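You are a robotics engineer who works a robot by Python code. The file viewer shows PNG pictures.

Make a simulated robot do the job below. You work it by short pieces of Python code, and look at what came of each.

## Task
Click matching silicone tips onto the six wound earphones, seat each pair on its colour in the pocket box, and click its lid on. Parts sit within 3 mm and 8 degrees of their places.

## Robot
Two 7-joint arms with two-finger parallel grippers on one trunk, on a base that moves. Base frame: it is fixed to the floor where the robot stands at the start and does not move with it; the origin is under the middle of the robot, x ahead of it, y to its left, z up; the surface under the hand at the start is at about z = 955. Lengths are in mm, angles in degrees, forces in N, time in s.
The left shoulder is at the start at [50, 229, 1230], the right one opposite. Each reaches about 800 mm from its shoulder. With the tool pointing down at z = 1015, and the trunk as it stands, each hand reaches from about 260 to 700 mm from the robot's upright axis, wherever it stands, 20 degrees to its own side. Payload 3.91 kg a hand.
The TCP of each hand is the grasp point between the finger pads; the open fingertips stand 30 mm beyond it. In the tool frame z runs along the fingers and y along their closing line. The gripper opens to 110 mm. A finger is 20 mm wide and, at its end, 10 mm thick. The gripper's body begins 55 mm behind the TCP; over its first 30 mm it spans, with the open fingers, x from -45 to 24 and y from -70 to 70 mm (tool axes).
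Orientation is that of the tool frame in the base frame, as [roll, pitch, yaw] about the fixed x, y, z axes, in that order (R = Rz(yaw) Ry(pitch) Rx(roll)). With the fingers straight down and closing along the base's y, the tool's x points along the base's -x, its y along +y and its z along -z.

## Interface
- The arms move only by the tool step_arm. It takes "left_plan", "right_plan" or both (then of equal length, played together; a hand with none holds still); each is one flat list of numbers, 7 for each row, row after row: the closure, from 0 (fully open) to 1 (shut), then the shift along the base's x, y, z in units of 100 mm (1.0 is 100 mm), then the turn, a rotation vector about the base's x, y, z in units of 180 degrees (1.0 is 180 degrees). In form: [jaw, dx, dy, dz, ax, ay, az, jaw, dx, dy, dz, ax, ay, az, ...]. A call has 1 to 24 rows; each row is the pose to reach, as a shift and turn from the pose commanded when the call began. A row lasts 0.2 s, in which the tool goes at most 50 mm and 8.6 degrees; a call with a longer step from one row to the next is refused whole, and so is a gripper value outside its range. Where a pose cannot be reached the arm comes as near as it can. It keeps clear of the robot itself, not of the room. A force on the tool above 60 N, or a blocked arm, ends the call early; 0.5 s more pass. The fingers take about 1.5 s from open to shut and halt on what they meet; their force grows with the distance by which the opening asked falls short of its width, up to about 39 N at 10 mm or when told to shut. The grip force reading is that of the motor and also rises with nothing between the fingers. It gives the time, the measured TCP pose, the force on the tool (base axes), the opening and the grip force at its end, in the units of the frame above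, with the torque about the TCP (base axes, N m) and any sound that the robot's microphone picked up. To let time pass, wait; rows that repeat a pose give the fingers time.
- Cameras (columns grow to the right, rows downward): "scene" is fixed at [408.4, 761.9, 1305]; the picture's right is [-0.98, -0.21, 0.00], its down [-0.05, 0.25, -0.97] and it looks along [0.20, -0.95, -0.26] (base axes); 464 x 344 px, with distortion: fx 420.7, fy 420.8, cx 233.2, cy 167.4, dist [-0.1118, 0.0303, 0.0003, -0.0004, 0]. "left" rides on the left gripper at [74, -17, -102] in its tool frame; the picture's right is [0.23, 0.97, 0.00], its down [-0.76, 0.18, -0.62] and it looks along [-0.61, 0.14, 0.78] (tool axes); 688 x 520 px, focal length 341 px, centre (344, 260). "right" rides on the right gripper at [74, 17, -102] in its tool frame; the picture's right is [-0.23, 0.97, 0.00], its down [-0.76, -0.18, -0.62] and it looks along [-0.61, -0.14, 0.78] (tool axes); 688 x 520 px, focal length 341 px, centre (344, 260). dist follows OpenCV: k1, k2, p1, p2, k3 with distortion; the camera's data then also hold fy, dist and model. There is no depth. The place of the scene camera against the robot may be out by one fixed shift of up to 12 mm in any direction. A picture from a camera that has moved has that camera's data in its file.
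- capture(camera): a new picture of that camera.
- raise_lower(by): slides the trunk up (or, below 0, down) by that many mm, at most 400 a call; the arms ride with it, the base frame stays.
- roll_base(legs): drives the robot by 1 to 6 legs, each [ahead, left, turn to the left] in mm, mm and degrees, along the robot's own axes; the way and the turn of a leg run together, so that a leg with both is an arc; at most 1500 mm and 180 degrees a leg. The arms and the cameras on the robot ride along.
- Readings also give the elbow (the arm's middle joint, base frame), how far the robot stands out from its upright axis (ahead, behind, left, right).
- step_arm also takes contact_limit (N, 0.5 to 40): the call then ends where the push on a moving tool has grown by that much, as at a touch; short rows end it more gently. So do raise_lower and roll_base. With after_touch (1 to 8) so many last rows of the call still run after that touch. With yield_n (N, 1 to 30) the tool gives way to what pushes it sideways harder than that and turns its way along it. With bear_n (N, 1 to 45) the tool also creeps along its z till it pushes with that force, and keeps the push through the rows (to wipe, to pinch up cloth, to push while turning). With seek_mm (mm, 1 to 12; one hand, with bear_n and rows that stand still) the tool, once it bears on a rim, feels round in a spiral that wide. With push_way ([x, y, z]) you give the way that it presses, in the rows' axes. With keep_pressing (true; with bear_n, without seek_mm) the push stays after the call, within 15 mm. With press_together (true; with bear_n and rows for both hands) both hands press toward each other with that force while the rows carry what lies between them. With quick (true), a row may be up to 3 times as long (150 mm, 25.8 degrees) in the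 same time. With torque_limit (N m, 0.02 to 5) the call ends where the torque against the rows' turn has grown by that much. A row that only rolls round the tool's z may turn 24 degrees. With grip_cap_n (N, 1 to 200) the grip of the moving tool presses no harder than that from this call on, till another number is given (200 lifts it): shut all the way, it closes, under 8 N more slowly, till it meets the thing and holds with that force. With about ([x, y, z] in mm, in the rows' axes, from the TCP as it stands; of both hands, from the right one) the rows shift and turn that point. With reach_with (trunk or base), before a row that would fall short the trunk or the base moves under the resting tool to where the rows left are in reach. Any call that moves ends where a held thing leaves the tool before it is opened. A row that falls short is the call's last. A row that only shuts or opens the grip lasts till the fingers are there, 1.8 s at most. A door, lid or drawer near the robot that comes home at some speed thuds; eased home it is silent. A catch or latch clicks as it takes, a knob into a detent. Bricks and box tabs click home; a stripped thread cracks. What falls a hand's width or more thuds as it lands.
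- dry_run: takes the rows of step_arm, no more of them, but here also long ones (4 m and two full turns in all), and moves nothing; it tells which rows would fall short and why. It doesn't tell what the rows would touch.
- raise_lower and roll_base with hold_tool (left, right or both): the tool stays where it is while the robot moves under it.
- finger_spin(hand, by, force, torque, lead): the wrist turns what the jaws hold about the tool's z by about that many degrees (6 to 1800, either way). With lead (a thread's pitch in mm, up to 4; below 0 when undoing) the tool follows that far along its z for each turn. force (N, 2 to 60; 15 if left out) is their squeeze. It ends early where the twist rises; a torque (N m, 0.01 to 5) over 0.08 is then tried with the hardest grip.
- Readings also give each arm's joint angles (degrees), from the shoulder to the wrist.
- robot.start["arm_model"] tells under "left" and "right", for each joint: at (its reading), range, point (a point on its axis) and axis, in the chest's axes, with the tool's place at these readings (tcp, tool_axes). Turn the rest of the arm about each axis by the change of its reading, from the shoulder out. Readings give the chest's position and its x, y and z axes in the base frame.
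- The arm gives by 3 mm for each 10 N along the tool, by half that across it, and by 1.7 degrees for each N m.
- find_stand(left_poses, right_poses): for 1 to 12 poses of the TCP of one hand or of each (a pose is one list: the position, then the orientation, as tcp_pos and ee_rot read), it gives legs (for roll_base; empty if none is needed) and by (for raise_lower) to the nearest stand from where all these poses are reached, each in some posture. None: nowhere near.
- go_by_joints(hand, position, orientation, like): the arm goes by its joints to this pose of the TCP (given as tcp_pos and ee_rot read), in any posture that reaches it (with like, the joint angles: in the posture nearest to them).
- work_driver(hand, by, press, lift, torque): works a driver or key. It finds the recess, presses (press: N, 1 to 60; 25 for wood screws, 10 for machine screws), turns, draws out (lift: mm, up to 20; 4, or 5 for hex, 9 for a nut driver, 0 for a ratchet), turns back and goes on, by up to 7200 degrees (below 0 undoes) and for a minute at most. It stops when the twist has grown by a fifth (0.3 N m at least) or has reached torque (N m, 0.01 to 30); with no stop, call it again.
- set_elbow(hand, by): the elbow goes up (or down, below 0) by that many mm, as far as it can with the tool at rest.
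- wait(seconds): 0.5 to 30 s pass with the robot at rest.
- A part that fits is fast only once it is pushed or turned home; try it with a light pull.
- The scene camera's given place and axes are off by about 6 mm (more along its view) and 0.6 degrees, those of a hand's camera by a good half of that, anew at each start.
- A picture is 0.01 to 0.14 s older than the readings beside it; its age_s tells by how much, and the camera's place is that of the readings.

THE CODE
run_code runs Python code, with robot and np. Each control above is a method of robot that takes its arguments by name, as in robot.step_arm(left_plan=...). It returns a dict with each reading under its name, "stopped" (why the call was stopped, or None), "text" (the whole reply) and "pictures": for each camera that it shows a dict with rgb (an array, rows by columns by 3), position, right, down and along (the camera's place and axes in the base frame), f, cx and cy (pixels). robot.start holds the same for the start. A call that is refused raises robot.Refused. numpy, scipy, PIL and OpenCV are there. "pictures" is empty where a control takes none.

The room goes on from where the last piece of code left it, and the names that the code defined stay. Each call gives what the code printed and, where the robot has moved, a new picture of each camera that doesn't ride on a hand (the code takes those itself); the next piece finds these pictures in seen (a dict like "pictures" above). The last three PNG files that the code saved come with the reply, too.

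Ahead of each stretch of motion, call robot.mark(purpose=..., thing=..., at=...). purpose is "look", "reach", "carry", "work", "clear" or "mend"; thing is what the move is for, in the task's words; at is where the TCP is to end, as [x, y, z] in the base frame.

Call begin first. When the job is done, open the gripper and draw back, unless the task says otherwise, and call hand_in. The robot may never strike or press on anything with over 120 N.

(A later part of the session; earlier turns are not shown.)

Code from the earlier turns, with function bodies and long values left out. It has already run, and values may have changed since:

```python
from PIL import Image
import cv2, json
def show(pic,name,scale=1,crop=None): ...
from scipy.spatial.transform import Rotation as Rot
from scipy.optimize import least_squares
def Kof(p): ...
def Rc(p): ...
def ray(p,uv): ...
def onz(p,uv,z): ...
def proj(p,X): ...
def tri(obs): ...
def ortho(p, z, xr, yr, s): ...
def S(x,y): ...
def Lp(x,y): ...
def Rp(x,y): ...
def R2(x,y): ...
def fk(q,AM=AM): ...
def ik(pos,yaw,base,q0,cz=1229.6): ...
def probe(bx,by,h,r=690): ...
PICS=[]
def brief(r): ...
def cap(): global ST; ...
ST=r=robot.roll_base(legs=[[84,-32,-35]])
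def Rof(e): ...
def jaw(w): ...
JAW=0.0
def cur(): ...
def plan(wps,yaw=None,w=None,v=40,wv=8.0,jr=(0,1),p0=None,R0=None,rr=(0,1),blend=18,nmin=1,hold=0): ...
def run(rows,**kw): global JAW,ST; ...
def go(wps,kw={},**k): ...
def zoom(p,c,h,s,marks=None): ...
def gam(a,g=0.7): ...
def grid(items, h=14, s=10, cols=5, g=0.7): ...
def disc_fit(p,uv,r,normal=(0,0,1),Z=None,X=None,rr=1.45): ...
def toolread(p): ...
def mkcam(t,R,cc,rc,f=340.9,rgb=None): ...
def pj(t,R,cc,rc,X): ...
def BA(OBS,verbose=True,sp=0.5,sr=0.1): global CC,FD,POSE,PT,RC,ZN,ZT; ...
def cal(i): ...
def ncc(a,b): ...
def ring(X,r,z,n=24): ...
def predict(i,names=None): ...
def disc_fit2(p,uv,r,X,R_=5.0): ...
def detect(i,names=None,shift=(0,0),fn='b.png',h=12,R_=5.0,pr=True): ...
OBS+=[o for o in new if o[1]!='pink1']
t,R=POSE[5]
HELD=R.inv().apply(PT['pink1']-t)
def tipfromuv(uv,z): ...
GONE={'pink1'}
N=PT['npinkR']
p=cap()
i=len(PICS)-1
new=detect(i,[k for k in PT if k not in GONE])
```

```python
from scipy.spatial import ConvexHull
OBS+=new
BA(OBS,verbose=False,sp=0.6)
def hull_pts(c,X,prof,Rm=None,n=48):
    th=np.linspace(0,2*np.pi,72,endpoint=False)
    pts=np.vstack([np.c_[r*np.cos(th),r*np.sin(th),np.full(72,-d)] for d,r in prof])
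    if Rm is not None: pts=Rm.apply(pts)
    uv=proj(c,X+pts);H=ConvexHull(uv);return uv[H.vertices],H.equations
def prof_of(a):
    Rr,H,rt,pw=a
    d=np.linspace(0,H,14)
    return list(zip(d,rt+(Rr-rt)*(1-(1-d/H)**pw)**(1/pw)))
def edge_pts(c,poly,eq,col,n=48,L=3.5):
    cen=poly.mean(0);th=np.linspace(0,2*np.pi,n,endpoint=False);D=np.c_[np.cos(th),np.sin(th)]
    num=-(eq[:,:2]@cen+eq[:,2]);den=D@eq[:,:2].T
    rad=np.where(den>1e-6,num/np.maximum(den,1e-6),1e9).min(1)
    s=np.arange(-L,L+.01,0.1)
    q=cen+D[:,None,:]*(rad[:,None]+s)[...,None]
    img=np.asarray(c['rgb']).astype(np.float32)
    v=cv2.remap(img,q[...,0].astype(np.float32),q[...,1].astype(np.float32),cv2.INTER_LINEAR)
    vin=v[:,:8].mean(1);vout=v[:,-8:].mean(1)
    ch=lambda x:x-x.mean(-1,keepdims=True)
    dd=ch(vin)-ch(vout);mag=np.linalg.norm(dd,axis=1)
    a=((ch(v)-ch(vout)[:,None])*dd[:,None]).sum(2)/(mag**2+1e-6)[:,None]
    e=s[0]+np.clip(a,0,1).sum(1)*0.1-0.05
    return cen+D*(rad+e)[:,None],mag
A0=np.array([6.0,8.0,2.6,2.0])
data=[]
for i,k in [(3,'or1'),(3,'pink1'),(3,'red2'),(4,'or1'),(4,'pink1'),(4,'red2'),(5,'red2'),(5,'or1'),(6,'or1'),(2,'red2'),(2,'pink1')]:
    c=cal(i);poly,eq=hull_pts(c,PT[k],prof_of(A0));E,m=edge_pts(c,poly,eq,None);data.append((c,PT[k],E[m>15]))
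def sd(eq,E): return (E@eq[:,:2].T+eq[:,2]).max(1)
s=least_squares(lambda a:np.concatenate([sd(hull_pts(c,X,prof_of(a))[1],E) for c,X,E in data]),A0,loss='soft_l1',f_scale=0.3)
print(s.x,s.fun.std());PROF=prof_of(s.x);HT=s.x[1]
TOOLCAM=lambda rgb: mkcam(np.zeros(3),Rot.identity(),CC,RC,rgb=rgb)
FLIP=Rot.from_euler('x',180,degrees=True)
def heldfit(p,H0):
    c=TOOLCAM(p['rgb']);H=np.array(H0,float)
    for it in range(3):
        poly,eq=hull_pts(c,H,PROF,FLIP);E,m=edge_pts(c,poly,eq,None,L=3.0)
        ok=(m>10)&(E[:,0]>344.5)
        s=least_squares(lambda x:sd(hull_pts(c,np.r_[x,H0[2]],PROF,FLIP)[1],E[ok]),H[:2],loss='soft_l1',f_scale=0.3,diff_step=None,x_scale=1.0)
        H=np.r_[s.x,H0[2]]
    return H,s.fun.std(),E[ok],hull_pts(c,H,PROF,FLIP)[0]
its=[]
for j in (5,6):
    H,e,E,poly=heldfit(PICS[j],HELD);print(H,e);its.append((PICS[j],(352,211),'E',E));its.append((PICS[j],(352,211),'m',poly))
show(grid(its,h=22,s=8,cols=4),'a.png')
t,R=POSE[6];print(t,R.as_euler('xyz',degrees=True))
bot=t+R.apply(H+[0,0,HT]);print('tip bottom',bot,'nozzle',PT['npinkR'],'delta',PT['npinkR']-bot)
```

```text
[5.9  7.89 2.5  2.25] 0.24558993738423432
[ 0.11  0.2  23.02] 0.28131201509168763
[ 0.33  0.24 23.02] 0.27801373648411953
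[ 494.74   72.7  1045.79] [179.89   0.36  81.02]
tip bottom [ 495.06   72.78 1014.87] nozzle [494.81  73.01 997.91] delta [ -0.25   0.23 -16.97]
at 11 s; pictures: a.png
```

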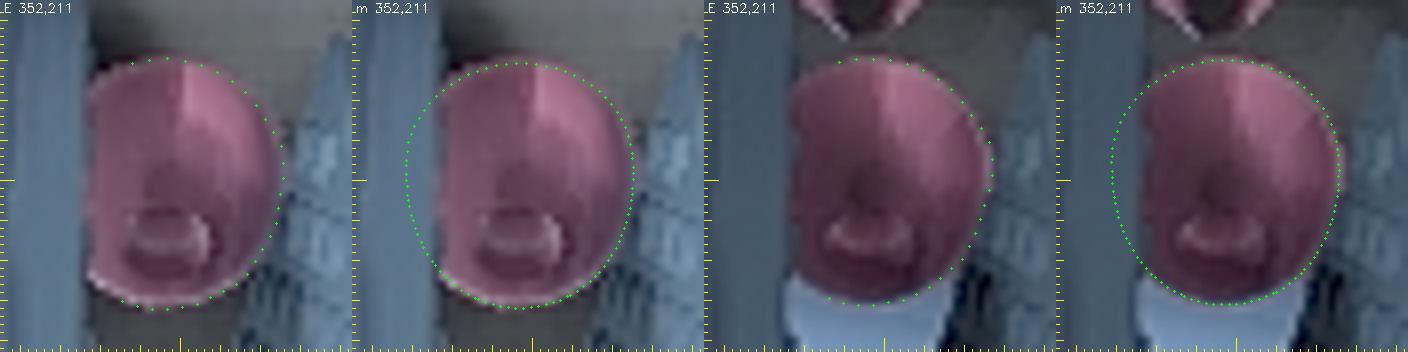

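```python
d=PT['npinkR']-bot
r=go([t+[d[0],d[1],d[2]+1.5]],p0=t,R0=R,v=8)
p=cap();i=len(PICS)-1
print(toolread(p)[0])
new=detect(i,[k for k in PT if k not in GONE and k!='npinkR'])
OBS+=new;BA(OBS,verbose=False,sp=0.6)
t,R=POSE[i];print(t,R.as_euler('xyz',degrees=True))
H,e,E,poly=heldfit(p,HELD)
bot=t+R.apply(HELD*[0,0,1]+[0.25,0.1,HT]);print(H,'tip bottom',bot,'delta',PT['npinkR']-bot)
show(gam(zoom(p,(350,190),(60,45),10)),'a.png')
```

```text
t 11.6 stop None | pos [495.3, 72.8, 1031.3] rot [179.9, 0.3, 80.9] F [-0.2, 0.6, 0.3] T [0.0, 0.0, 0.0] w 11.0 g 18.7
   > left joints allow a turn about the tool's z of: [150.0, -190.0]
[ 493.97   73.02 1030.6 ]
npinkL [373.73  60.91] [-4.01 -0.92] 59
or1 [492.47  77.86] [-0.83  1.27] 65
[ 495.1    72.8  1029.22] [179.97   0.32  81.02]
[ 0.26  0.33 23.02] tip bottom [495.23  72.86 998.31] delta [-0.61  0.16 -0.24]
at 12 s; pictures: scene, b.png, a.png
```

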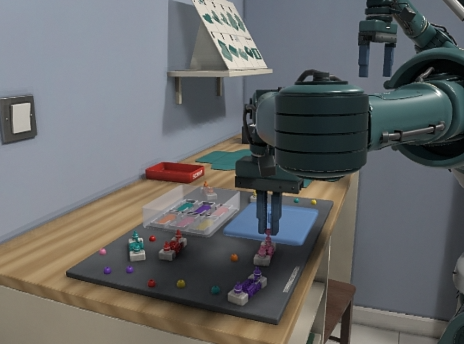

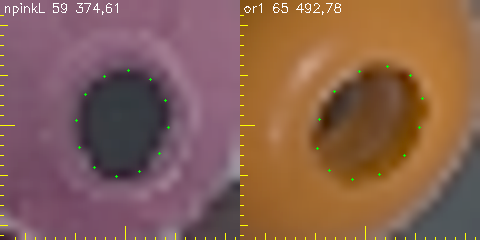

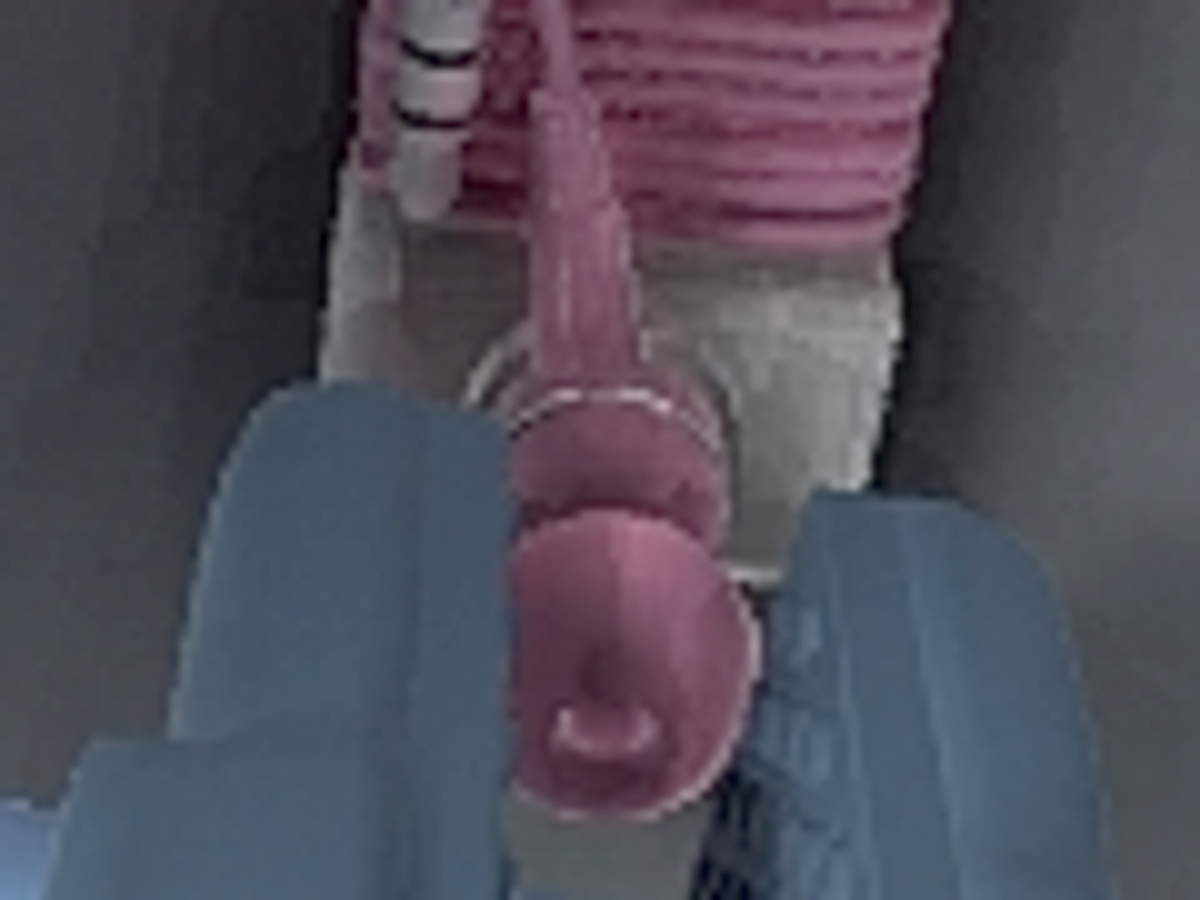

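```python
robot.mark(purpose='work',thing='click pink tip onto pink earphone',at=[N[0],N[1],1023])
rows=[[1,-0.004,0.001,-0.01*k,0,0,0] for k in range(1,12)]
r=run(rows,contact_limit=10)
p=cap();i=len(PICS)-1
print(toolread(p)[0])
new=detect(i,[k for k in PT if k not in GONE and k!='npinkR'])
H,e,E,poly=heldfit(p,HELD);print(H)
show(gam(zoom(p,(350,190),(60,45),10)),'a.png')
```

```text
t 14.6 stop stopped in row 11 (left hand): the force on the tool changed by as much as was asked; the commanded pose now lies on the row's line, as far along as the tool got | pos [494.8, 73.1, 1023.1] rot [179.7, 0.5, 81.0] F [-0.2, -0.5, 0.3] T [-0.03, -0.03, 0.0] w 11.0 g 19.1
   > left joints allow a turn about the tool's z of: [150.0, -190.0]
   > heard: snap
   > stopped in row 11 (left hand): the force on the tool changed by as much as was asked; the commanded pose now lies on the row's line, as far along as the tool got
[ 494.33   73.14 1023.38]
npinkL [376.11  64.76] [-1.43 -1.1 ] 58
or1 [499.99  81.33] [1.33 0.82] 67
[ 0.29  0.39 23.02]
at 15 s; pictures: scene, b.png, a.png
```

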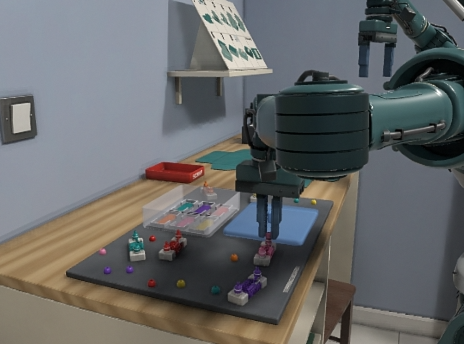

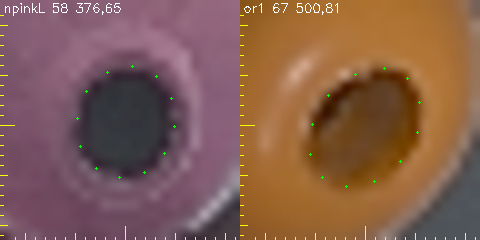

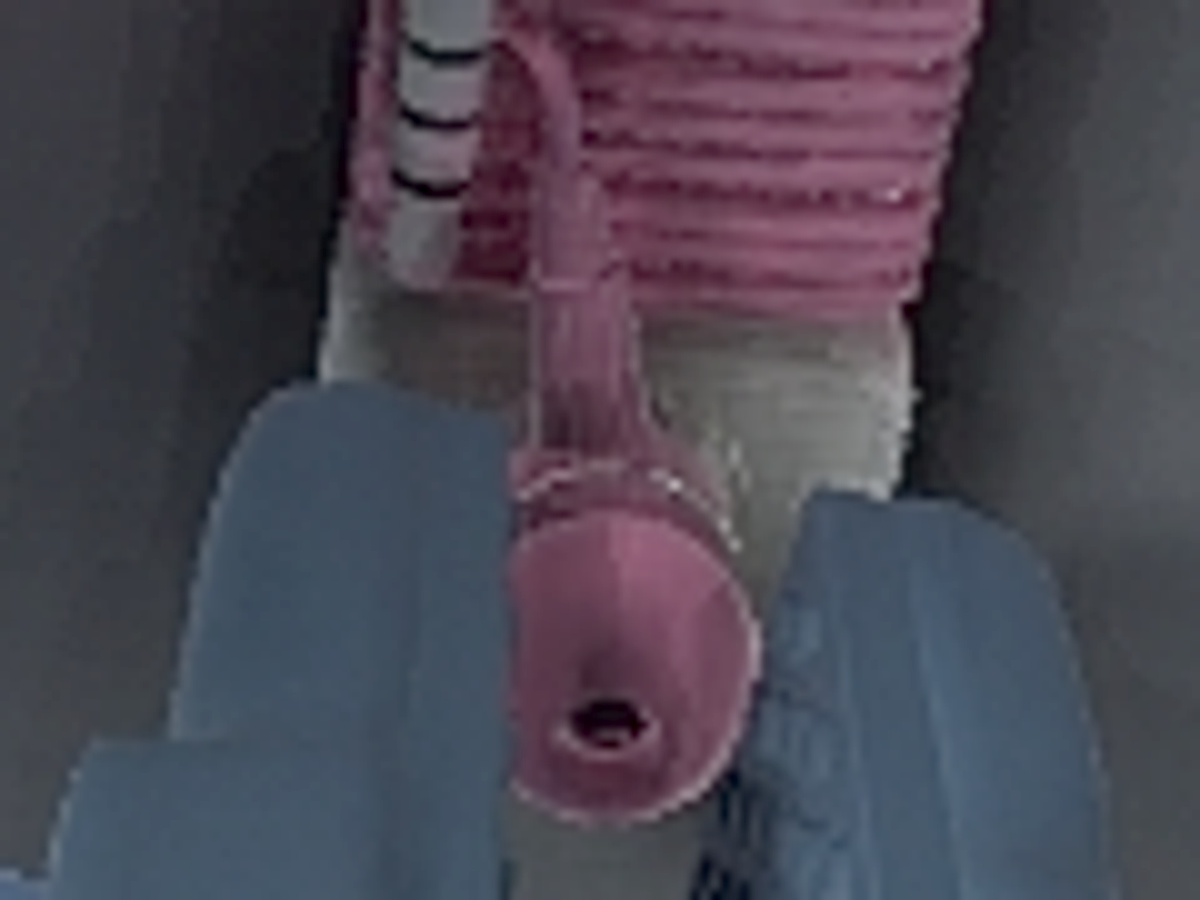

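```python
OBS+=new;BA(OBS,verbose=False,sp=0.8);print(POSE[i][0])
pa=p
robot.mark(purpose='work',thing='light pull on the pink tip',at=[N[0],N[1],1026])
r=run([[1,0,0,0.015,0,0,0],[1,0,0,0.03,0,0,0]])
p=cap();i=len(PICS)-1
show(gam(np.hstack([zoom(pa,(355,130),(55,120),5),zoom(p,(355,130),(55,120),5)])),'a.png')
new=detect(i,['npinkL','or1'],fn=None,R_=7)
```

```text
[ 494.91   72.69 1021.48]
t 15.4 stop None | pos [495.3, 74.2, 1027.8] rot [179.9, 0.1, 81.0] F [-0.1, 0.7, 0.0] T [0.04, 0.01, -0.04] w 11.0 g 18.9
   > left joints allow a turn about the tool's z of: [150.0, -190.0]
npinkL [375.95  63.86] [-0.25 -3.1 ] 64
or1 [495.58  84.29] [0.47 2.3 ] 69
at 15 s; pictures: scene, a.png
```

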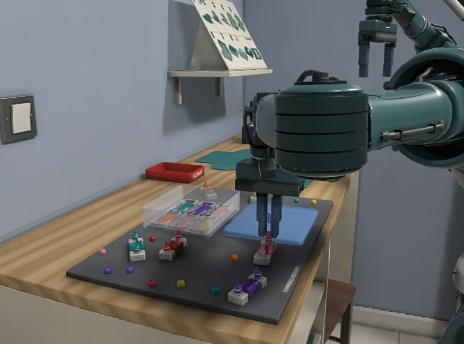

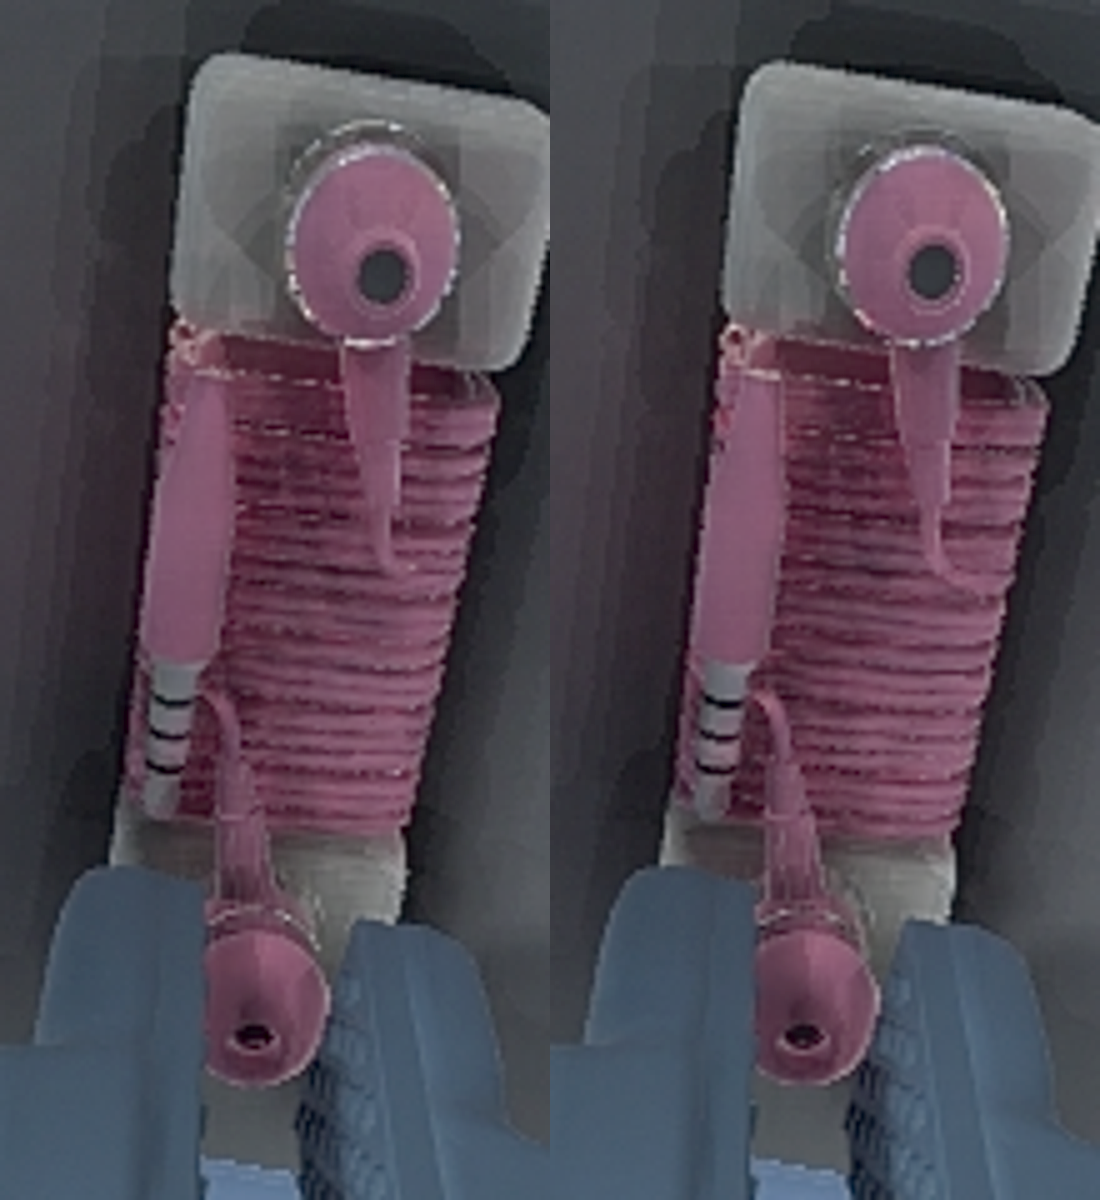

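```python
c1=cal(1);c0=cal(0)
def fromortho(u,v): return proj(c1,np.array([830-v/2.4,300-u/2.4,966.]))
for k,uv in dict(ntealL=(297,207),nyelL=(1196,605),nyelR=(1337,612),norL=(1195,313),norR=(1313,245)).items():
    PT[k]=onz(c1,fromortho(*uv),ZN)
PT['npurR']=onz(c0,Lp(817,478),ZN);PT['npurL']=onz(c0,Lp(1028,590),ZN)
PT['red1']=np.array([649.5,230.8,ZT])
for e in ['pink','red','teal','yel','or','pur']:
    a,b=PT['n'+e+'L'],PT['n'+e+'R'];print(e,a,b,np.linalg.norm(a-b),np.degrees(np.arctan2(*(a-b)[1::-1])))
its=[(c1,proj(c1,PT[k]),k,proj(c1,ring(PT[k],1.5,ZN,8))) for k in ['ntealL','ntealR','nyelL','nyelR','norL','norR']]+[(c0,proj(c0,PT[k]),k,proj(c0,ring(PT[k],1.5,ZN,8))) for k in ['npurL','npurR']]
show(grid(its,h=12,s=12,cols=4),'a.png')
print(ZT,ZN,CC)
```

```text
pink [498.4  126.99 998.29] [494.51  73.1  998.41] 54.035594261991015 85.87282963058264
red [659.73 142.1  998.32] [657.35  88.08 998.46] 54.07076459730909 87.47104467402072
teal [707.17 154.75 998.37] [732.51 109.03 998.37] 52.26920379140044 118.99736829881302
yel [ 556.83 -184.85  998.37] [ 554.18 -238.11  998.37] 53.328695372073426 87.15786211634442
or [ 667.13 -184.47  998.37] [ 692.82 -229.04  998.37] 51.44650228462271 119.95360816780162
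pur [514.06 248.39 998.37] [494.11 199.47 998.37] 52.83301928055194 67.8220367481747
975.481977016847 998.3728569293949 [ 69.61 -18.39 -93.7 ]
at 15 s; pictures: a.png
```

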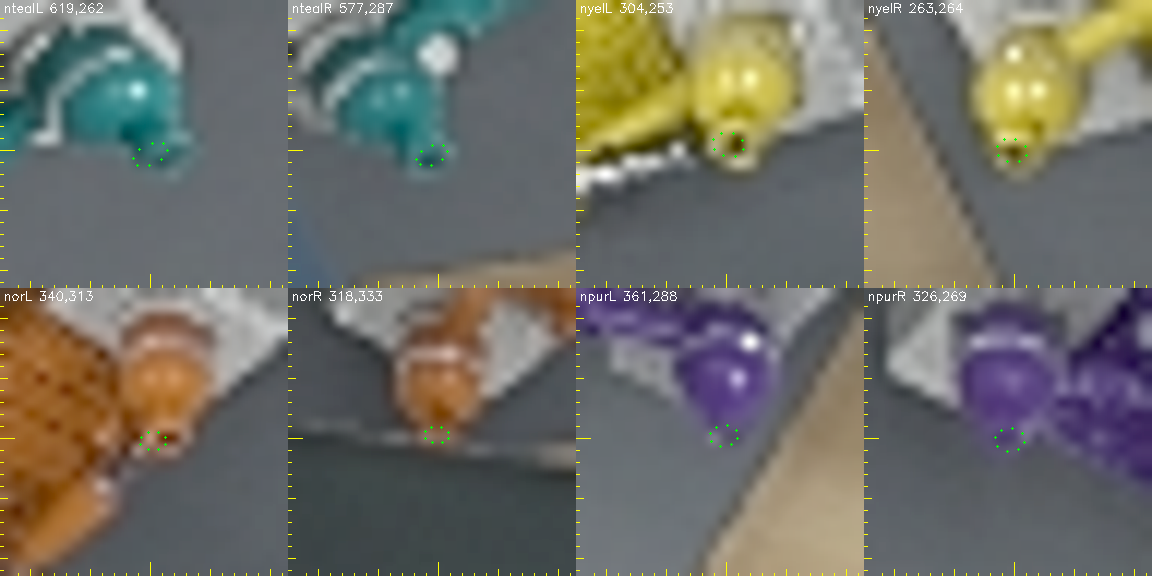

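```python
ZT=975.4;ZN=998.4
for k in PT: PT[k][2]=ZN if k[0]=='n' else ZT
SG={k:0.35 for k in PT}
for k in ['ntealL','nyelL','nyelR','norL','norR','npurL','npurR','red1']: SG[k]=2.0
for k in ['or2','teal2','yel2','pink2','pur1','pur2','teal1','yel1','ntealR']: SG[k]=0.8
GONE={'pink1','npinkR'}; SG['npinkL']=0.8
CMD=POSE[8][0]+[0,0,3.6]; CMDR=Rof([180,0,81]); CSG=1.0
def visible(t,R,w,X):
    """is X hidden by a finger, the held tip or the body?"""
    x=R.inv().apply(X-t); s=np.linspace(0,1,120)[:,None]; Q=x+(CC-x)*s
    th=np.where(Q[:,2]>8,10,19)
    fin=(np.abs(Q[:,0])<12)&(Q[:,2]<32)&(np.abs(Q[:,1])>w/2-1.0)&(np.abs(Q[:,1])<w/2+th+2)
    tip=(w<14)&(np.hypot(Q[:,0],Q[:,1])<7)&(Q[:,2]>22)&(Q[:,2]<31)
    return not (fin.any() or tip.any())
def solve(p,obs,t0,s0,R0):
    names=[o[0] for o in obs];uv=np.array([o[1] for o in obs]).reshape(-1,2)
    X0=np.array([PT[k] for k in names]).reshape(-1,3);sg=np.array([SG[k] for k in names])
    pairs=[(names.index(k),names.index(k[:-1]+'R')) for k in names if k[0]=='n' and k[-1]=='L' and k[:-1]+'R' in names]
    def un(x): return t0+x[:3],Rot.from_rotvec(x[3:6],degrees=True)*R0,X0+np.c_[x[6:].reshape(-1,2),np.zeros(len(X0))]
    def res(x):
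        t,R,X=un(x)
        e=(pj(t,R,CC,RC,X)-uv).ravel()/0.3 if len(X) else []
        return np.r_[e,x[:3]/s0,x[3:6]/0.08,(x[6:].reshape(-1,2)/sg[:,None]).ravel(),[(np.linalg.norm(X[a]-X[b])-54.03)/0.05 for a,b in pairs]]
    s=least_squares(res,np.zeros(6+2*len(X0)),loss='soft_l1',f_scale=2.5)
    t,R,X=un(s.x);cov=np.sqrt(np.diag(np.linalg.inv(s.jac.T@s.jac)))
    return t,R,dict(zip(names,X)),cov,s.fun[:2*len(X0)].reshape(-1,2)*0.3
def observe(fn='b.png',skip=(),only=None,p=None,upd=True,man={}):
    global EST,LAST
    if p is None: p=cap()
    tr,R0=toolread(p)
    wr,wc=1/0.6**2,1/CSG**2; t0=(tr*wr+CMD*wc)/(wr+wc); s0=max(0.5,(wr+wc)**-.5)
    c=mkcam(t0,R0,CC,RC,rgb=p['rgb']);obs=[];items=[]
    for k,X in PT.items():
        if k in GONE or k in skip or (only and k not in only): continue
        dist=np.linalg.norm(X-c['position'])
        if (X-c['position'])@c['along']<30 or dist>215: continue
        uv=proj(c,X)
        if not(10<uv[0]<678 and 10<uv[1]<272+uv[0]*0.145) or not visible(t0,R0,p['w'],X): continue
        R_=min(12,3.0+2*np.hypot(SG[k],0.4)*341/dist)
        if k in man: uv=np.array(man[k],float);R_=1.5
        cc,sc,mk=disc_fit2(c,uv,1.5 if k[0]=='n' else 2.0,X,R_)
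        items.append((c,cc,f'{k} {sc:.0f}',mk[::4]))
        if sc>14: obs.append((k,cc))
    t,R,Xs,cov,e=solve(p,obs,t0,s0,R0)
    print(' est',t,R.as_euler('xyz',degrees=True),'sd',cov[:3],'| est-read',t-tr,'est-cmd',t-CMD)
    for j,(k,cc) in enumerate(obs):
        print('   ',k,'moved',(Xs[k]-PT[k])[:2],'res',e[j],end=';')
        if upd: PT[k]=Xs[k];SG[k]=max(0.35,cov[6+2*j:8+2*j].mean())
    print()
    if items and fn: show(grid(items,h=12,s=8,cols=min(7,len(items))),fn)
    EST=(t,R);LAST=p;POSE[len(PICS)-1]=EST;p['obs']=obs
    return t,R
def runc(rows,**kw):
    global CMD,CMDR,CSG
    rows=np.array(rows,float);r=run(rows,**kw)
    CMD=CMD+rows[-1,1:4]*100;CMDR=Rot.from_rotvec(rows[-1,4:]*180,degrees=True)*CMDR
    if r['stopped'] or 'bear_n' in kw: CMD=toolread_st();CSG=3.0
    return r
def toolread_st(): return np.array(ST['left_tcp_pos'],float)
def goc(wps,pre=None,kw={},**k):
    """path from the commanded pose; pre: rows played first"""
    global JAW
    off=np.zeros(3);j0=JAW
    if pre is not None: pre=np.array(pre,float);off=pre[-1,1:4]*100;JAW=pre[-1,0]
    rows=plan(wps,p0=CMD+off,R0=CMDR,**k);rows[:,1:4]+=off/100;JAW=j0
    if pre is not None: rows=np.vstack([pre,rows])
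    return runc(rows,**kw)
def sync(wt=0.7):
    global CMD,CSG
    CMD=wt*EST[0]+(1-wt)*CMD;CSG=0.9
def full(p,fn='a.png',s=1.5): show(gam(np.array(Image.fromarray(p['rgb']).resize((int(688*s),int(520*s)),Image.BICUBIC)))[:int(400*s)],fn)
WP=22
def to_tip(k,name,zt=1042,yaw=81,pull=2.5,via=[]):
    X=PT[k]
    robot.mark(purpose='clear',thing='tip on its earphone',at=[CMD[0],CMD[1],CMD[2]-pull])
    runc([[1,0,0,-pull/200,0,0,0],[1,0,0,-pull/100,0,0,0],[jaw(WP),0,0,-pull/100,0,0,0]])
    robot.mark(purpose='reach',thing=name+' silicone tip',at=[X[0],X[1],ZT+23])
    goc([[CMD[0],CMD[1],zt]]+via+[[X[0],X[1],zt],[X[0],X[1],ZT+24.5]],yaw=yaw,v=42,blend=16,rr=(0.1,0.8))
    observe();full(LAST)
to_tip('or1','orange',zt=1044,pull=3)
```

```text
t 16.2 stop None | pos [494.9, 75.3, 1022.2] rot [179.8, 0.1, 81.0] F [-0.8, -0.4, 1.5] T [0.0, 0.02, 0.0] w 21.8 g 0.1
   > left joints allow a turn about the tool's z of: [150.0, -190.0]
t 17.9 stop None | pos [545.6, 122.5, 1000.6] rot [179.9, 0.1, 81.0] F [0.0, -0.2, 0.2] T [0.01, 0.03, 0.02] w 21.8 g 0.1
   > left joints allow a turn about the tool's z of: [130.0, -200.0]
 est [ 545.38  122.82 1001.44] [179.85   0.11  80.99] sd [0.27 0.32 0.31] | est-read [0.68 0.11 0.04] est-cmd [-1.14  1.21  1.54]
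    npinkL moved [-0.32  1.21] res [0.01 0.06];    nredR moved [-0.28 -0.01] res [0.09 0.07];    or1 moved [ 0.25 -0.41] res [-0.06 -0.14];
at 18 s; pictures: scene, b.png, a.png
```

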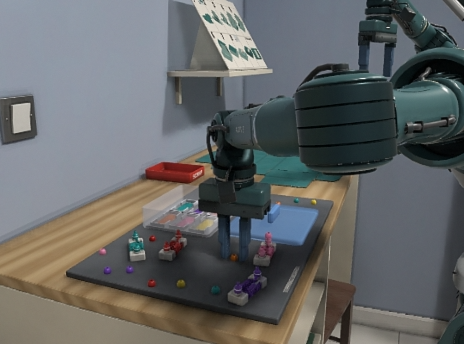

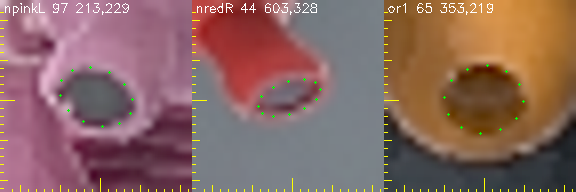

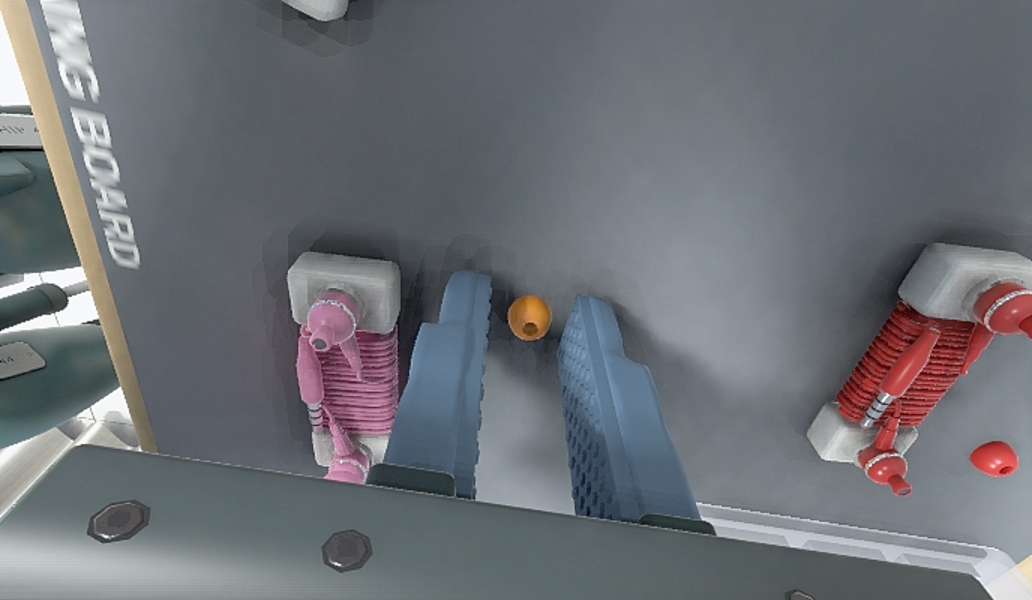

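```python
def grab(k,name):
    global HELD,CMD
    t,R=EST;X=PT[k]
    d=X-(t+R.apply([0,0,t[2]-X[2]]));d[2]=X[2]+23.0-t[2]
    robot.mark(purpose='reach',thing=name+' silicone tip',at=list(t+d))
    sync(1.0);e=d/100
    r=runc([[jaw(20),*(e*0.6),0,0,0],[jaw(17),*e,0,0,0],[1,*e,0,0,0]],grip_cap_n=20)
    GONE.add(k)
    p=cap();tr,R0=toolread(p)
    z=float(np.clip(23.0+0.3*(tr[2]-CMD[2]),22,24))
    HELD,err,E,poly=heldfit(p,[0,0,z]);print(' held',HELD,round(err,2),len(E),'read-cmd',tr-CMD)
    return 9.5<r['left_gripper_width']<12.5 and r['left_grasp_force']>12 and np.abs(HELD[:2]).max()<2.5
def to_nozzle(k,name,zt=1050,yaw=81,via=[]):
    N=PT[k];o=Rof([180,0,yaw]).apply(HELD*[1,1,0]);T=N-o
    robot.mark(purpose='carry',thing=f'{name} silicone tip onto {name} earphone',at=[T[0],T[1],ZN+25])
    goc([[CMD[0],CMD[1],zt]]+via+[[T[0],T[1],zt+4],[T[0],T[1],ZN+48]],yaw=yaw,v=42,blend=16,rr=(0.1,0.85))
    observe();full(LAST);return aim(k)
def aim(k):
    global HELD,DEL
    t,R=EST
    HELD,err,E,poly=heldfit(LAST,HELD)
    bot=t+R.apply(HELD+[0,-0.1,HT]);DEL=PT[k]-bot
    seen_=k in [o[0] for o in LAST['obs']]
    print(' held',HELD,round(err,2),'delta',DEL,'target seen',seen_)
    show(gam(zoom(LAST,(352,200),(36,30),8,np.vstack([poly[::3],proj(mkcam(t,R,CC,RC),ring(PT[k],1.5,PT[k][2],8))]))),'c.png')
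    return seen_
if grab('or1','orange'): to_nozzle('norR','orange',zt=1060)
```

```text
t 19.4 stop None | pos [548.6, 121.5, 997.7] rot [179.9, 0.1, 81.0] F [0.0, -0.7, -0.5] T [0.02, -0.02, 0.0] w 10.4 g 18.6
   > left joints allow a turn about the tool's z of: [130.0, -200.0]
 held [-0.46  0.24 22.84] 0.21 30 read-cmd [ 1.52 -0.15 -0.54]
t 22.6 stop None | pos [693.0, -228.0, 1045.6] rot [-180.0, 0.1, 81.0] F [0.0, -0.2, 0.1] T [0.01, -0.01, 0.01] w 10.4 g 18.6
   > left joints allow a turn about the tool's z of: [130.0, -210.0]
 est [ 691.89 -228.33 1046.21] [179.94   0.06  80.99] sd [0.46 0.46 0.39] | est-read [ 0.24 -0.16  1.09] est-cmd [-0.76  0.22 -0.19]
    nyelR moved [ 0.05 -0.28] res [-0. -0.];    norL moved [-0.23  1.54] res [-0.1  -0.16];    norR moved [ 1.3  -0.54] res [0.11 0.28];
 held [-0.36  0.09 22.84] 0.24 delta [  2.27  -0.86 -17.08] target seen True
at 23 s; pictures: scene, b.png, a.png, c.png
```

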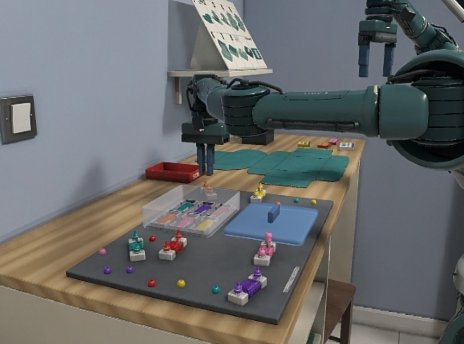

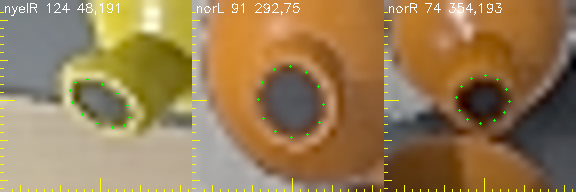

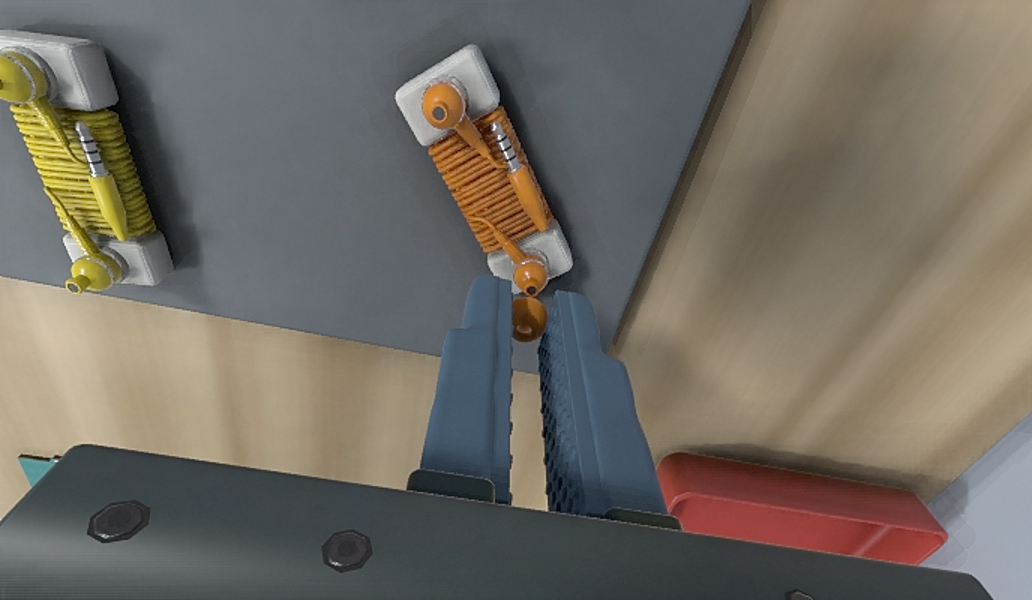

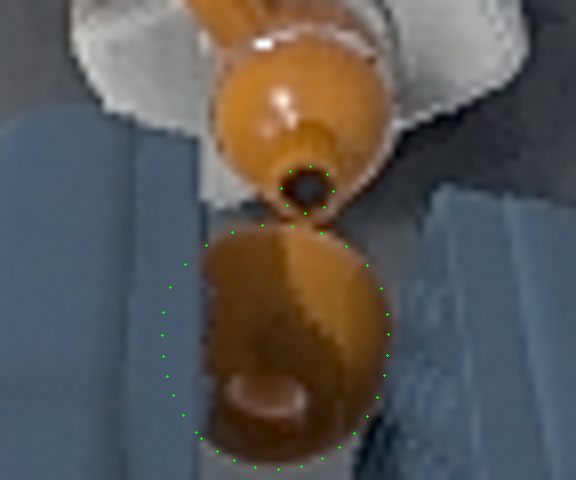

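```python
def press(k,name):
    global CMD,CSG,PA
    sync(1.0);d=DEL.copy();g=-d[2]
    robot.mark(purpose='work',thing=f'click {name} tip onto {name} earphone',at=list(CMD+d-[0,0,7]))
    zs=[3,7.5,12,g-1.5]+[g-1.5+1.6*j for j in range(1,10)]
    fr=[0.45,0.85,1]+[1]*20
    xy=CMD[:2]+d[:2]
    r=runc([[1,d[0]*fr[j]/100,d[1]*fr[j]/100,-z/100,0,0,0] for j,z in enumerate(zs)],contact_limit=10)
    zr=r['left_tcp_pos'][2]
    PA=cap()
    ok='snap' in r['text']
    CMD=np.r_[xy,ZN+24.2 if ok else zr];CSG=1.0
    H,err,E,poly=heldfit(PA,HELD);print(' snap',ok,'z over nozzle',round(zr-ZN,1),'held',H)
    return ok
def pull(k,name):
    robot.mark(purpose='work',thing=f'light pull on the {name} tip',at=list(CMD+[0,0,2.5]))
    runc([[1,0,0,0.013,0,0,0],[1,0,0,0.025,0,0,0]])
    p=cap()
    show(gam(np.hstack([zoom(PA,(352,185),(50,55),6),zoom(p,(352,185),(50,55),6)])),'c.png')
    GONE.add(k);o=k[:-1]+('L' if k[-1]=='R' else 'R');SG[o]=max(SG[o],1.2)
if press('norR','orange'): pull('norR','orange')
else: show(gam(zoom(PA,(352,185),(50,55),8)),'c.png')
```

```text
t 26.0 stop stopped in row 13 (left hand): the force on the tool changed by as much as was asked; the commanded pose now lies on the row's line, as far along as the tool got | pos [695.3, -229.5, 1023.1] rot [179.5, 0.2, 81.1] F [-0.4, 0.3, 1.2] T [-0.01, 0.0, 0.04] w 10.4 g 18.5
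   > left joints allow a turn about the tool's z of: [130.0, -210.0]
   > heard: snap
   > stopped in row 13 (left hand): the force on the tool changed by as much as was asked; the commanded pose now lies on the row's line, as far along as the tool got
 snap True z over nozzle 24.7 held [-0.4   0.18 22.84]
t 26.4 stop None | pos [695.7, -229.2, 1024.6] rot [179.7, 0.2, 81.0] F [-0.7, -0.7, 0.2] T [-0.01, -0.01, -0.01] w 10.4 g 18.8
   > left joints allow a turn about the tool's z of: [130.0, -210.0]
at 26 s; pictures: scene, c.png
```

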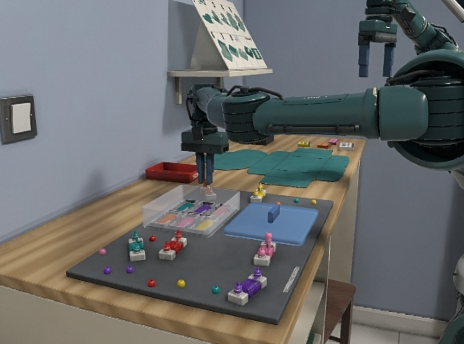

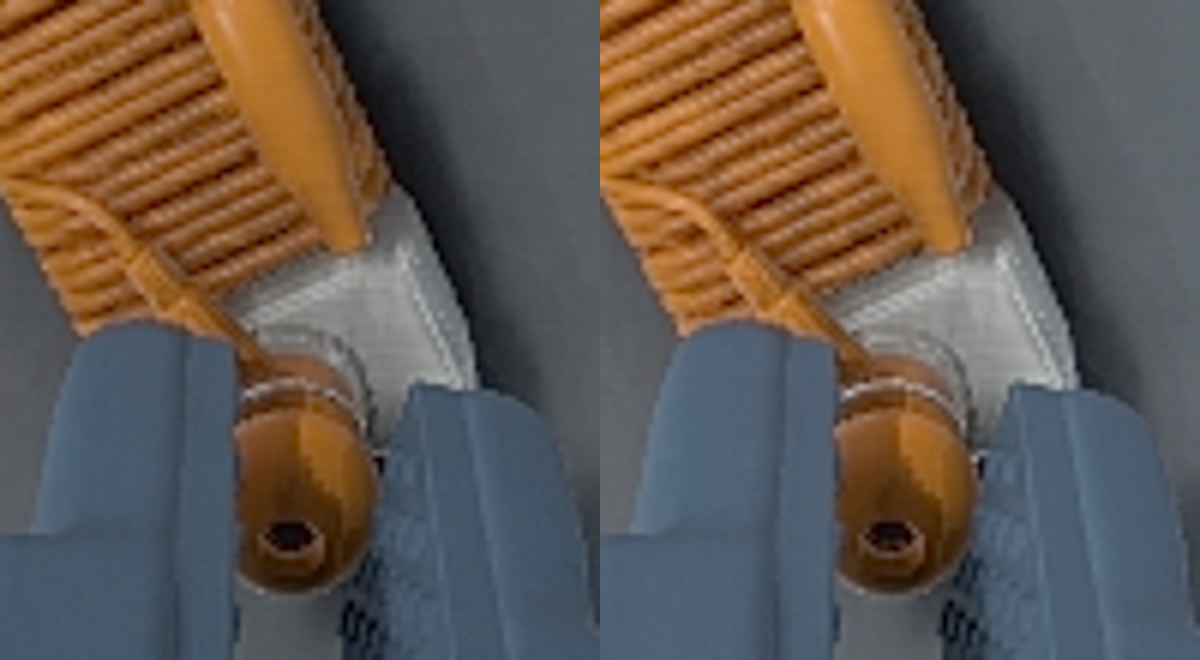

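```python
to_tip('or2','orange',zt=1044)
def centred(k):
    t,R=EST;x=R.inv().apply(PT[k]-t);print(' tip in tool',x)
    return k in [o[0] for o in LAST['obs']] and np.abs(x[:2]).max()<3.5
if centred('or2') and grab('or2','orange'): to_nozzle('norL','orange',zt=1048)
```

```text
t 27.3 stop None | pos [695.7, -229.2, 1021.0] rot [179.6, 0.2, 81.0] F [0.5, -0.1, 0.6] T [0.01, 0.0, -0.03] w 21.7 g 0.2
   > left joints allow a turn about the tool's z of: [130.0, -210.0]
t 29.7 stop None | pos [504.2, -168.1, 999.3] rot [179.6, 0.2, 81.1] F [-0.3, -0.2, 0.7] T [-0.02, 0.0, 0.03] w 21.7 g 0.1
   > left joints allow a turn about the tool's z of: [170.0, -170.0]
 est [ 502.91 -169.05  999.78] [179.56   0.21  81.08] sd [0.38 0.41 0.44] | est-read [-0.44 -0.25  0.32] est-cmd [ 0.75 -0.07 -0.12]
    or2 moved [0.25 0.16] res [-0.01  0.01];    yel2 moved [0.12 0.1 ] res [-0.01  0.01];    nyelL moved [-0.43  1.37] res [0.   0.02];
 tip in tool [ 0.24 -0.71 24.38]
t 31.3 stop None | pos [502.5, -168.5, 997.4] rot [180.0, 0.3, 81.0] F [-1.5, -0.3, 0.4] T [-0.01, -0.01, -0.02] w 10.6 g 19.9
   > left joints allow a turn about the tool's z of: [170.0, -170.0]
 held [-1.27  0.29 22.88] 0.36 30 read-cmd [-0.2   0.5  -0.38]
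t 33.5 stop None | pos [667.0, -179.7, 1046.1] rot [179.9, 0.2, 81.0] F [-0.6, 0.1, 0.1] T [0.0, -0.02, 0.03] w 10.9 g 20.9
   > left joints allow a turn about the tool's z of: [140.0, -200.0]
 est [ 665.64 -180.61 1046.05] [179.91   0.15  80.99] sd [0.49 0.43 0.45] | est-read [-0.96  0.36  0.31] est-cmd [-1.17  1.02 -0.35]
    nyelL moved [ 0.64 -0.8 ] res [-0.08 -0.08];    norL moved [1.48 0.86] res [-0.04  0.02];
 held [-1.2   0.54 22.88] 0.79 delta [  2.46  -0.13 -16.88] target seen True
at 34 s; pictures: scene, b.png, a.png, c.png
```

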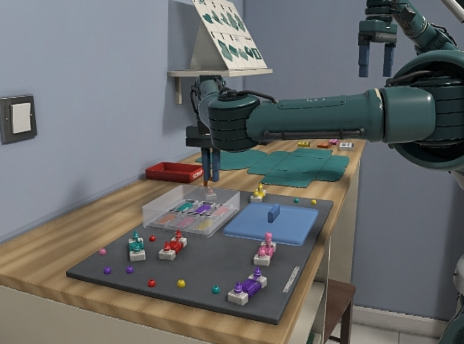

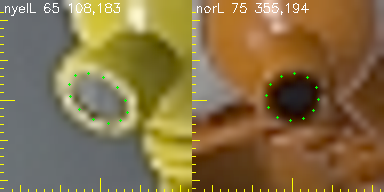

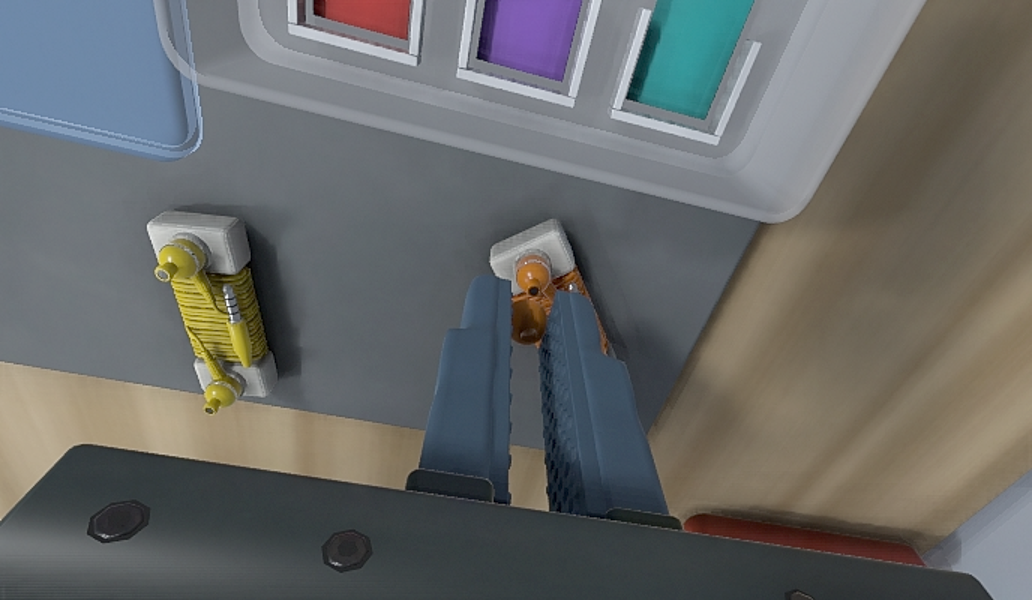

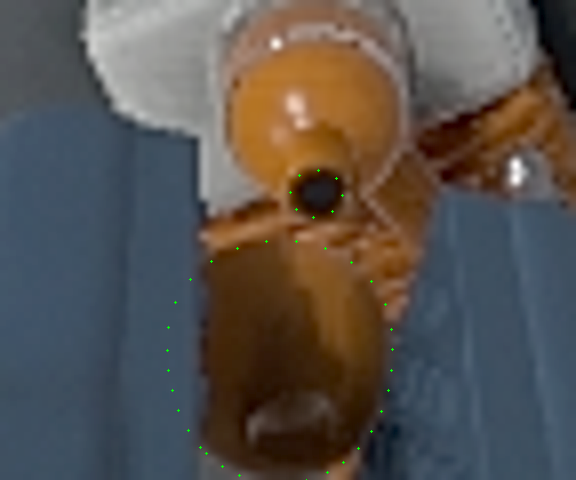

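```python
def aim(k):
    global HELD,DEL
    t,R=EST
    H,err,E,poly=heldfit(LAST,HELD)
    if err<0.4: HELD=0.5*(H+HELD)
    poly=hull_pts(TOOLCAM(None),HELD,PROF,FLIP)[0]
    bot=t+R.apply(HELD+[0,-0.1,HT]);DEL=PT[k]-bot
    seen_=k in [o[0] for o in LAST['obs']]
    print(' held',HELD,H,round(err,2),'delta',DEL,'target seen',seen_)
    show(gam(zoom(LAST,(352,200),(36,30),8,np.vstack([poly[::3],proj(mkcam(t,R,CC,RC),ring(PT[k],1.5,PT[k][2],8))]))),'c.png')
    return seen_
HELD=np.array([-1.15,0.25,22.7]);aim('norL')
if press('norL','orange'): pull('norL','orange')
else: show(gam(zoom(PA,(352,185),(50,55),8)),'c.png')
```

```text
held [-1.15  0.25 22.7 ] [-1.09  0.51 22.7 ] 0.79 delta [  2.73  -0.22 -17.06] target seen True
t 36.9 stop stopped in row 13 (left hand): the force on the tool changed by as much as was asked; the commanded pose now lies on the row's line, as far along as the tool got | pos [670.1, -182.2, 1021.2] rot [179.8, 0.4, 81.0] F [-1.3, -0.9, 2.4] T [-0.02, 0.03, -0.02] w 10.6 g 19.5
   > left joints allow a turn about the tool's z of: [140.0, -200.0]
   > heard: snap
   > stopped in row 13 (left hand): the force on the tool changed by as much as was asked; the commanded pose now lies on the row's line, as far along as the tool got
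 snap True z over nozzle 22.8 held [-0.93  0.65 22.7 ]
t 37.5 stop None | pos [669.0, -181.8, 1023.0] rot [179.8, 0.4, 81.0] F [-1.0, 1.1, -0.5] T [-0.02, 0.01, -0.01] w 10.6 g 19.5
   > left joints allow a turn about the tool's z of: [140.0, -200.0]
at 38 s; pictures: scene, c.png
```

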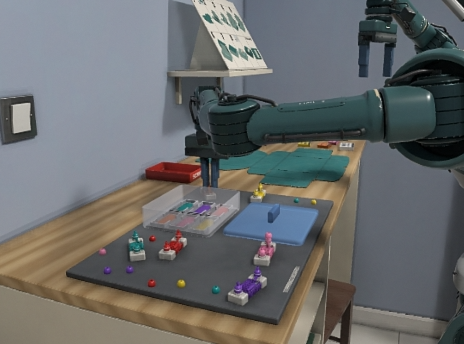

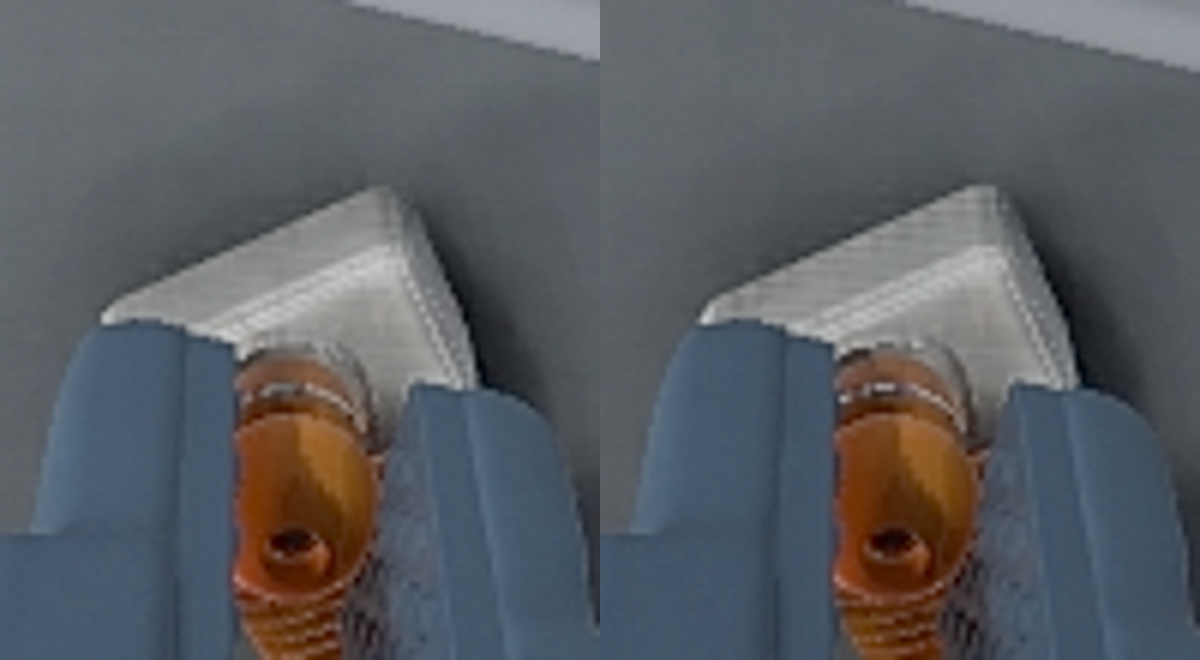

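```python
to_tip('yel2','yellow',zt=1046)
if centred('yel2') and grab('yel2','yellow'): to_nozzle('nyelR','yellow',zt=1052)
```

```text
t 38.4 stop None | pos [670.0, -181.2, 1022.1] rot [179.7, 0.4, 81.0] F [1.0, -0.9, 0.8] T [0.03, 0.04, 0.02] w 21.5 g 0.0
   > left joints allow a turn about the tool's z of: [140.0, -200.0]
t 41.0 stop None | pos [422.3, -201.7, 998.0] rot [179.7, 0.4, 81.0] F [0.4, 0.0, -0.1] T [0.04, -0.01, -0.04] w 21.5 g 0.0
   > left joints allow a turn about the tool's z of: [190.0, -160.0]
 est [ 419.99 -201.35  998.31] [179.68   0.36  81.05] sd [0.34 0.34 0.34] | est-read [-0.67  0.17  0.5 ] est-cmd [-0.77 -1.13 -1.59]
    teal2 moved [ 0.54 -0.09] res [-0.03 -0.02];    yel2 moved [ 0.19 -0.14] res [-0.03 -0.03];    nyelR moved [0.22 0.54] res [-0.03  0.06];
 tip in tool [ 1.27  0.67 22.91]
t 42.3 stop None | pos [422.1, -200.0, 998.5] rot [179.8, 0.4, 81.0] F [0.2, -0.3, -0.2] T [-0.01, 0.0, 0.02] w 11.1 g 17.1
   > left joints allow a turn about the tool's z of: [190.0, -160.0]
 held [-0.14 -0.17 23.19] 0.14 29 read-cmd [ 0.54 -0.2   0.65]
t 44.3 stop None | pos [557.5, -238.3, 1045.3] rot [179.9, 0.4, 80.9] F [0.6, -0.6, -0.5] T [0.0, -0.04, -0.01] w 11.1 g 16.9
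   > left joints allow a turn about the tool's z of: [160.0, -180.0]
 est [ 557.22 -237.38 1045.02] [179.81   0.35  80.93] sd [0.31 0.28 0.47] | est-read [-0.04  0.59 -0.02] est-cmd [ 2.57  0.35 -1.38]
    teal2 moved [-0.3  -0.17] res [ 0.1  -0.08];    nyelL moved [-0.05 -0.11] res [ 0.01 -0.01];
 held [-0.13 -0.13 23.19] [-0.12 -0.1  23.19] 0.39 delta [ -2.58  -0.18 -15.53] target seen False
at 44 s; pictures: scene, b.png, a.png, c.png
```

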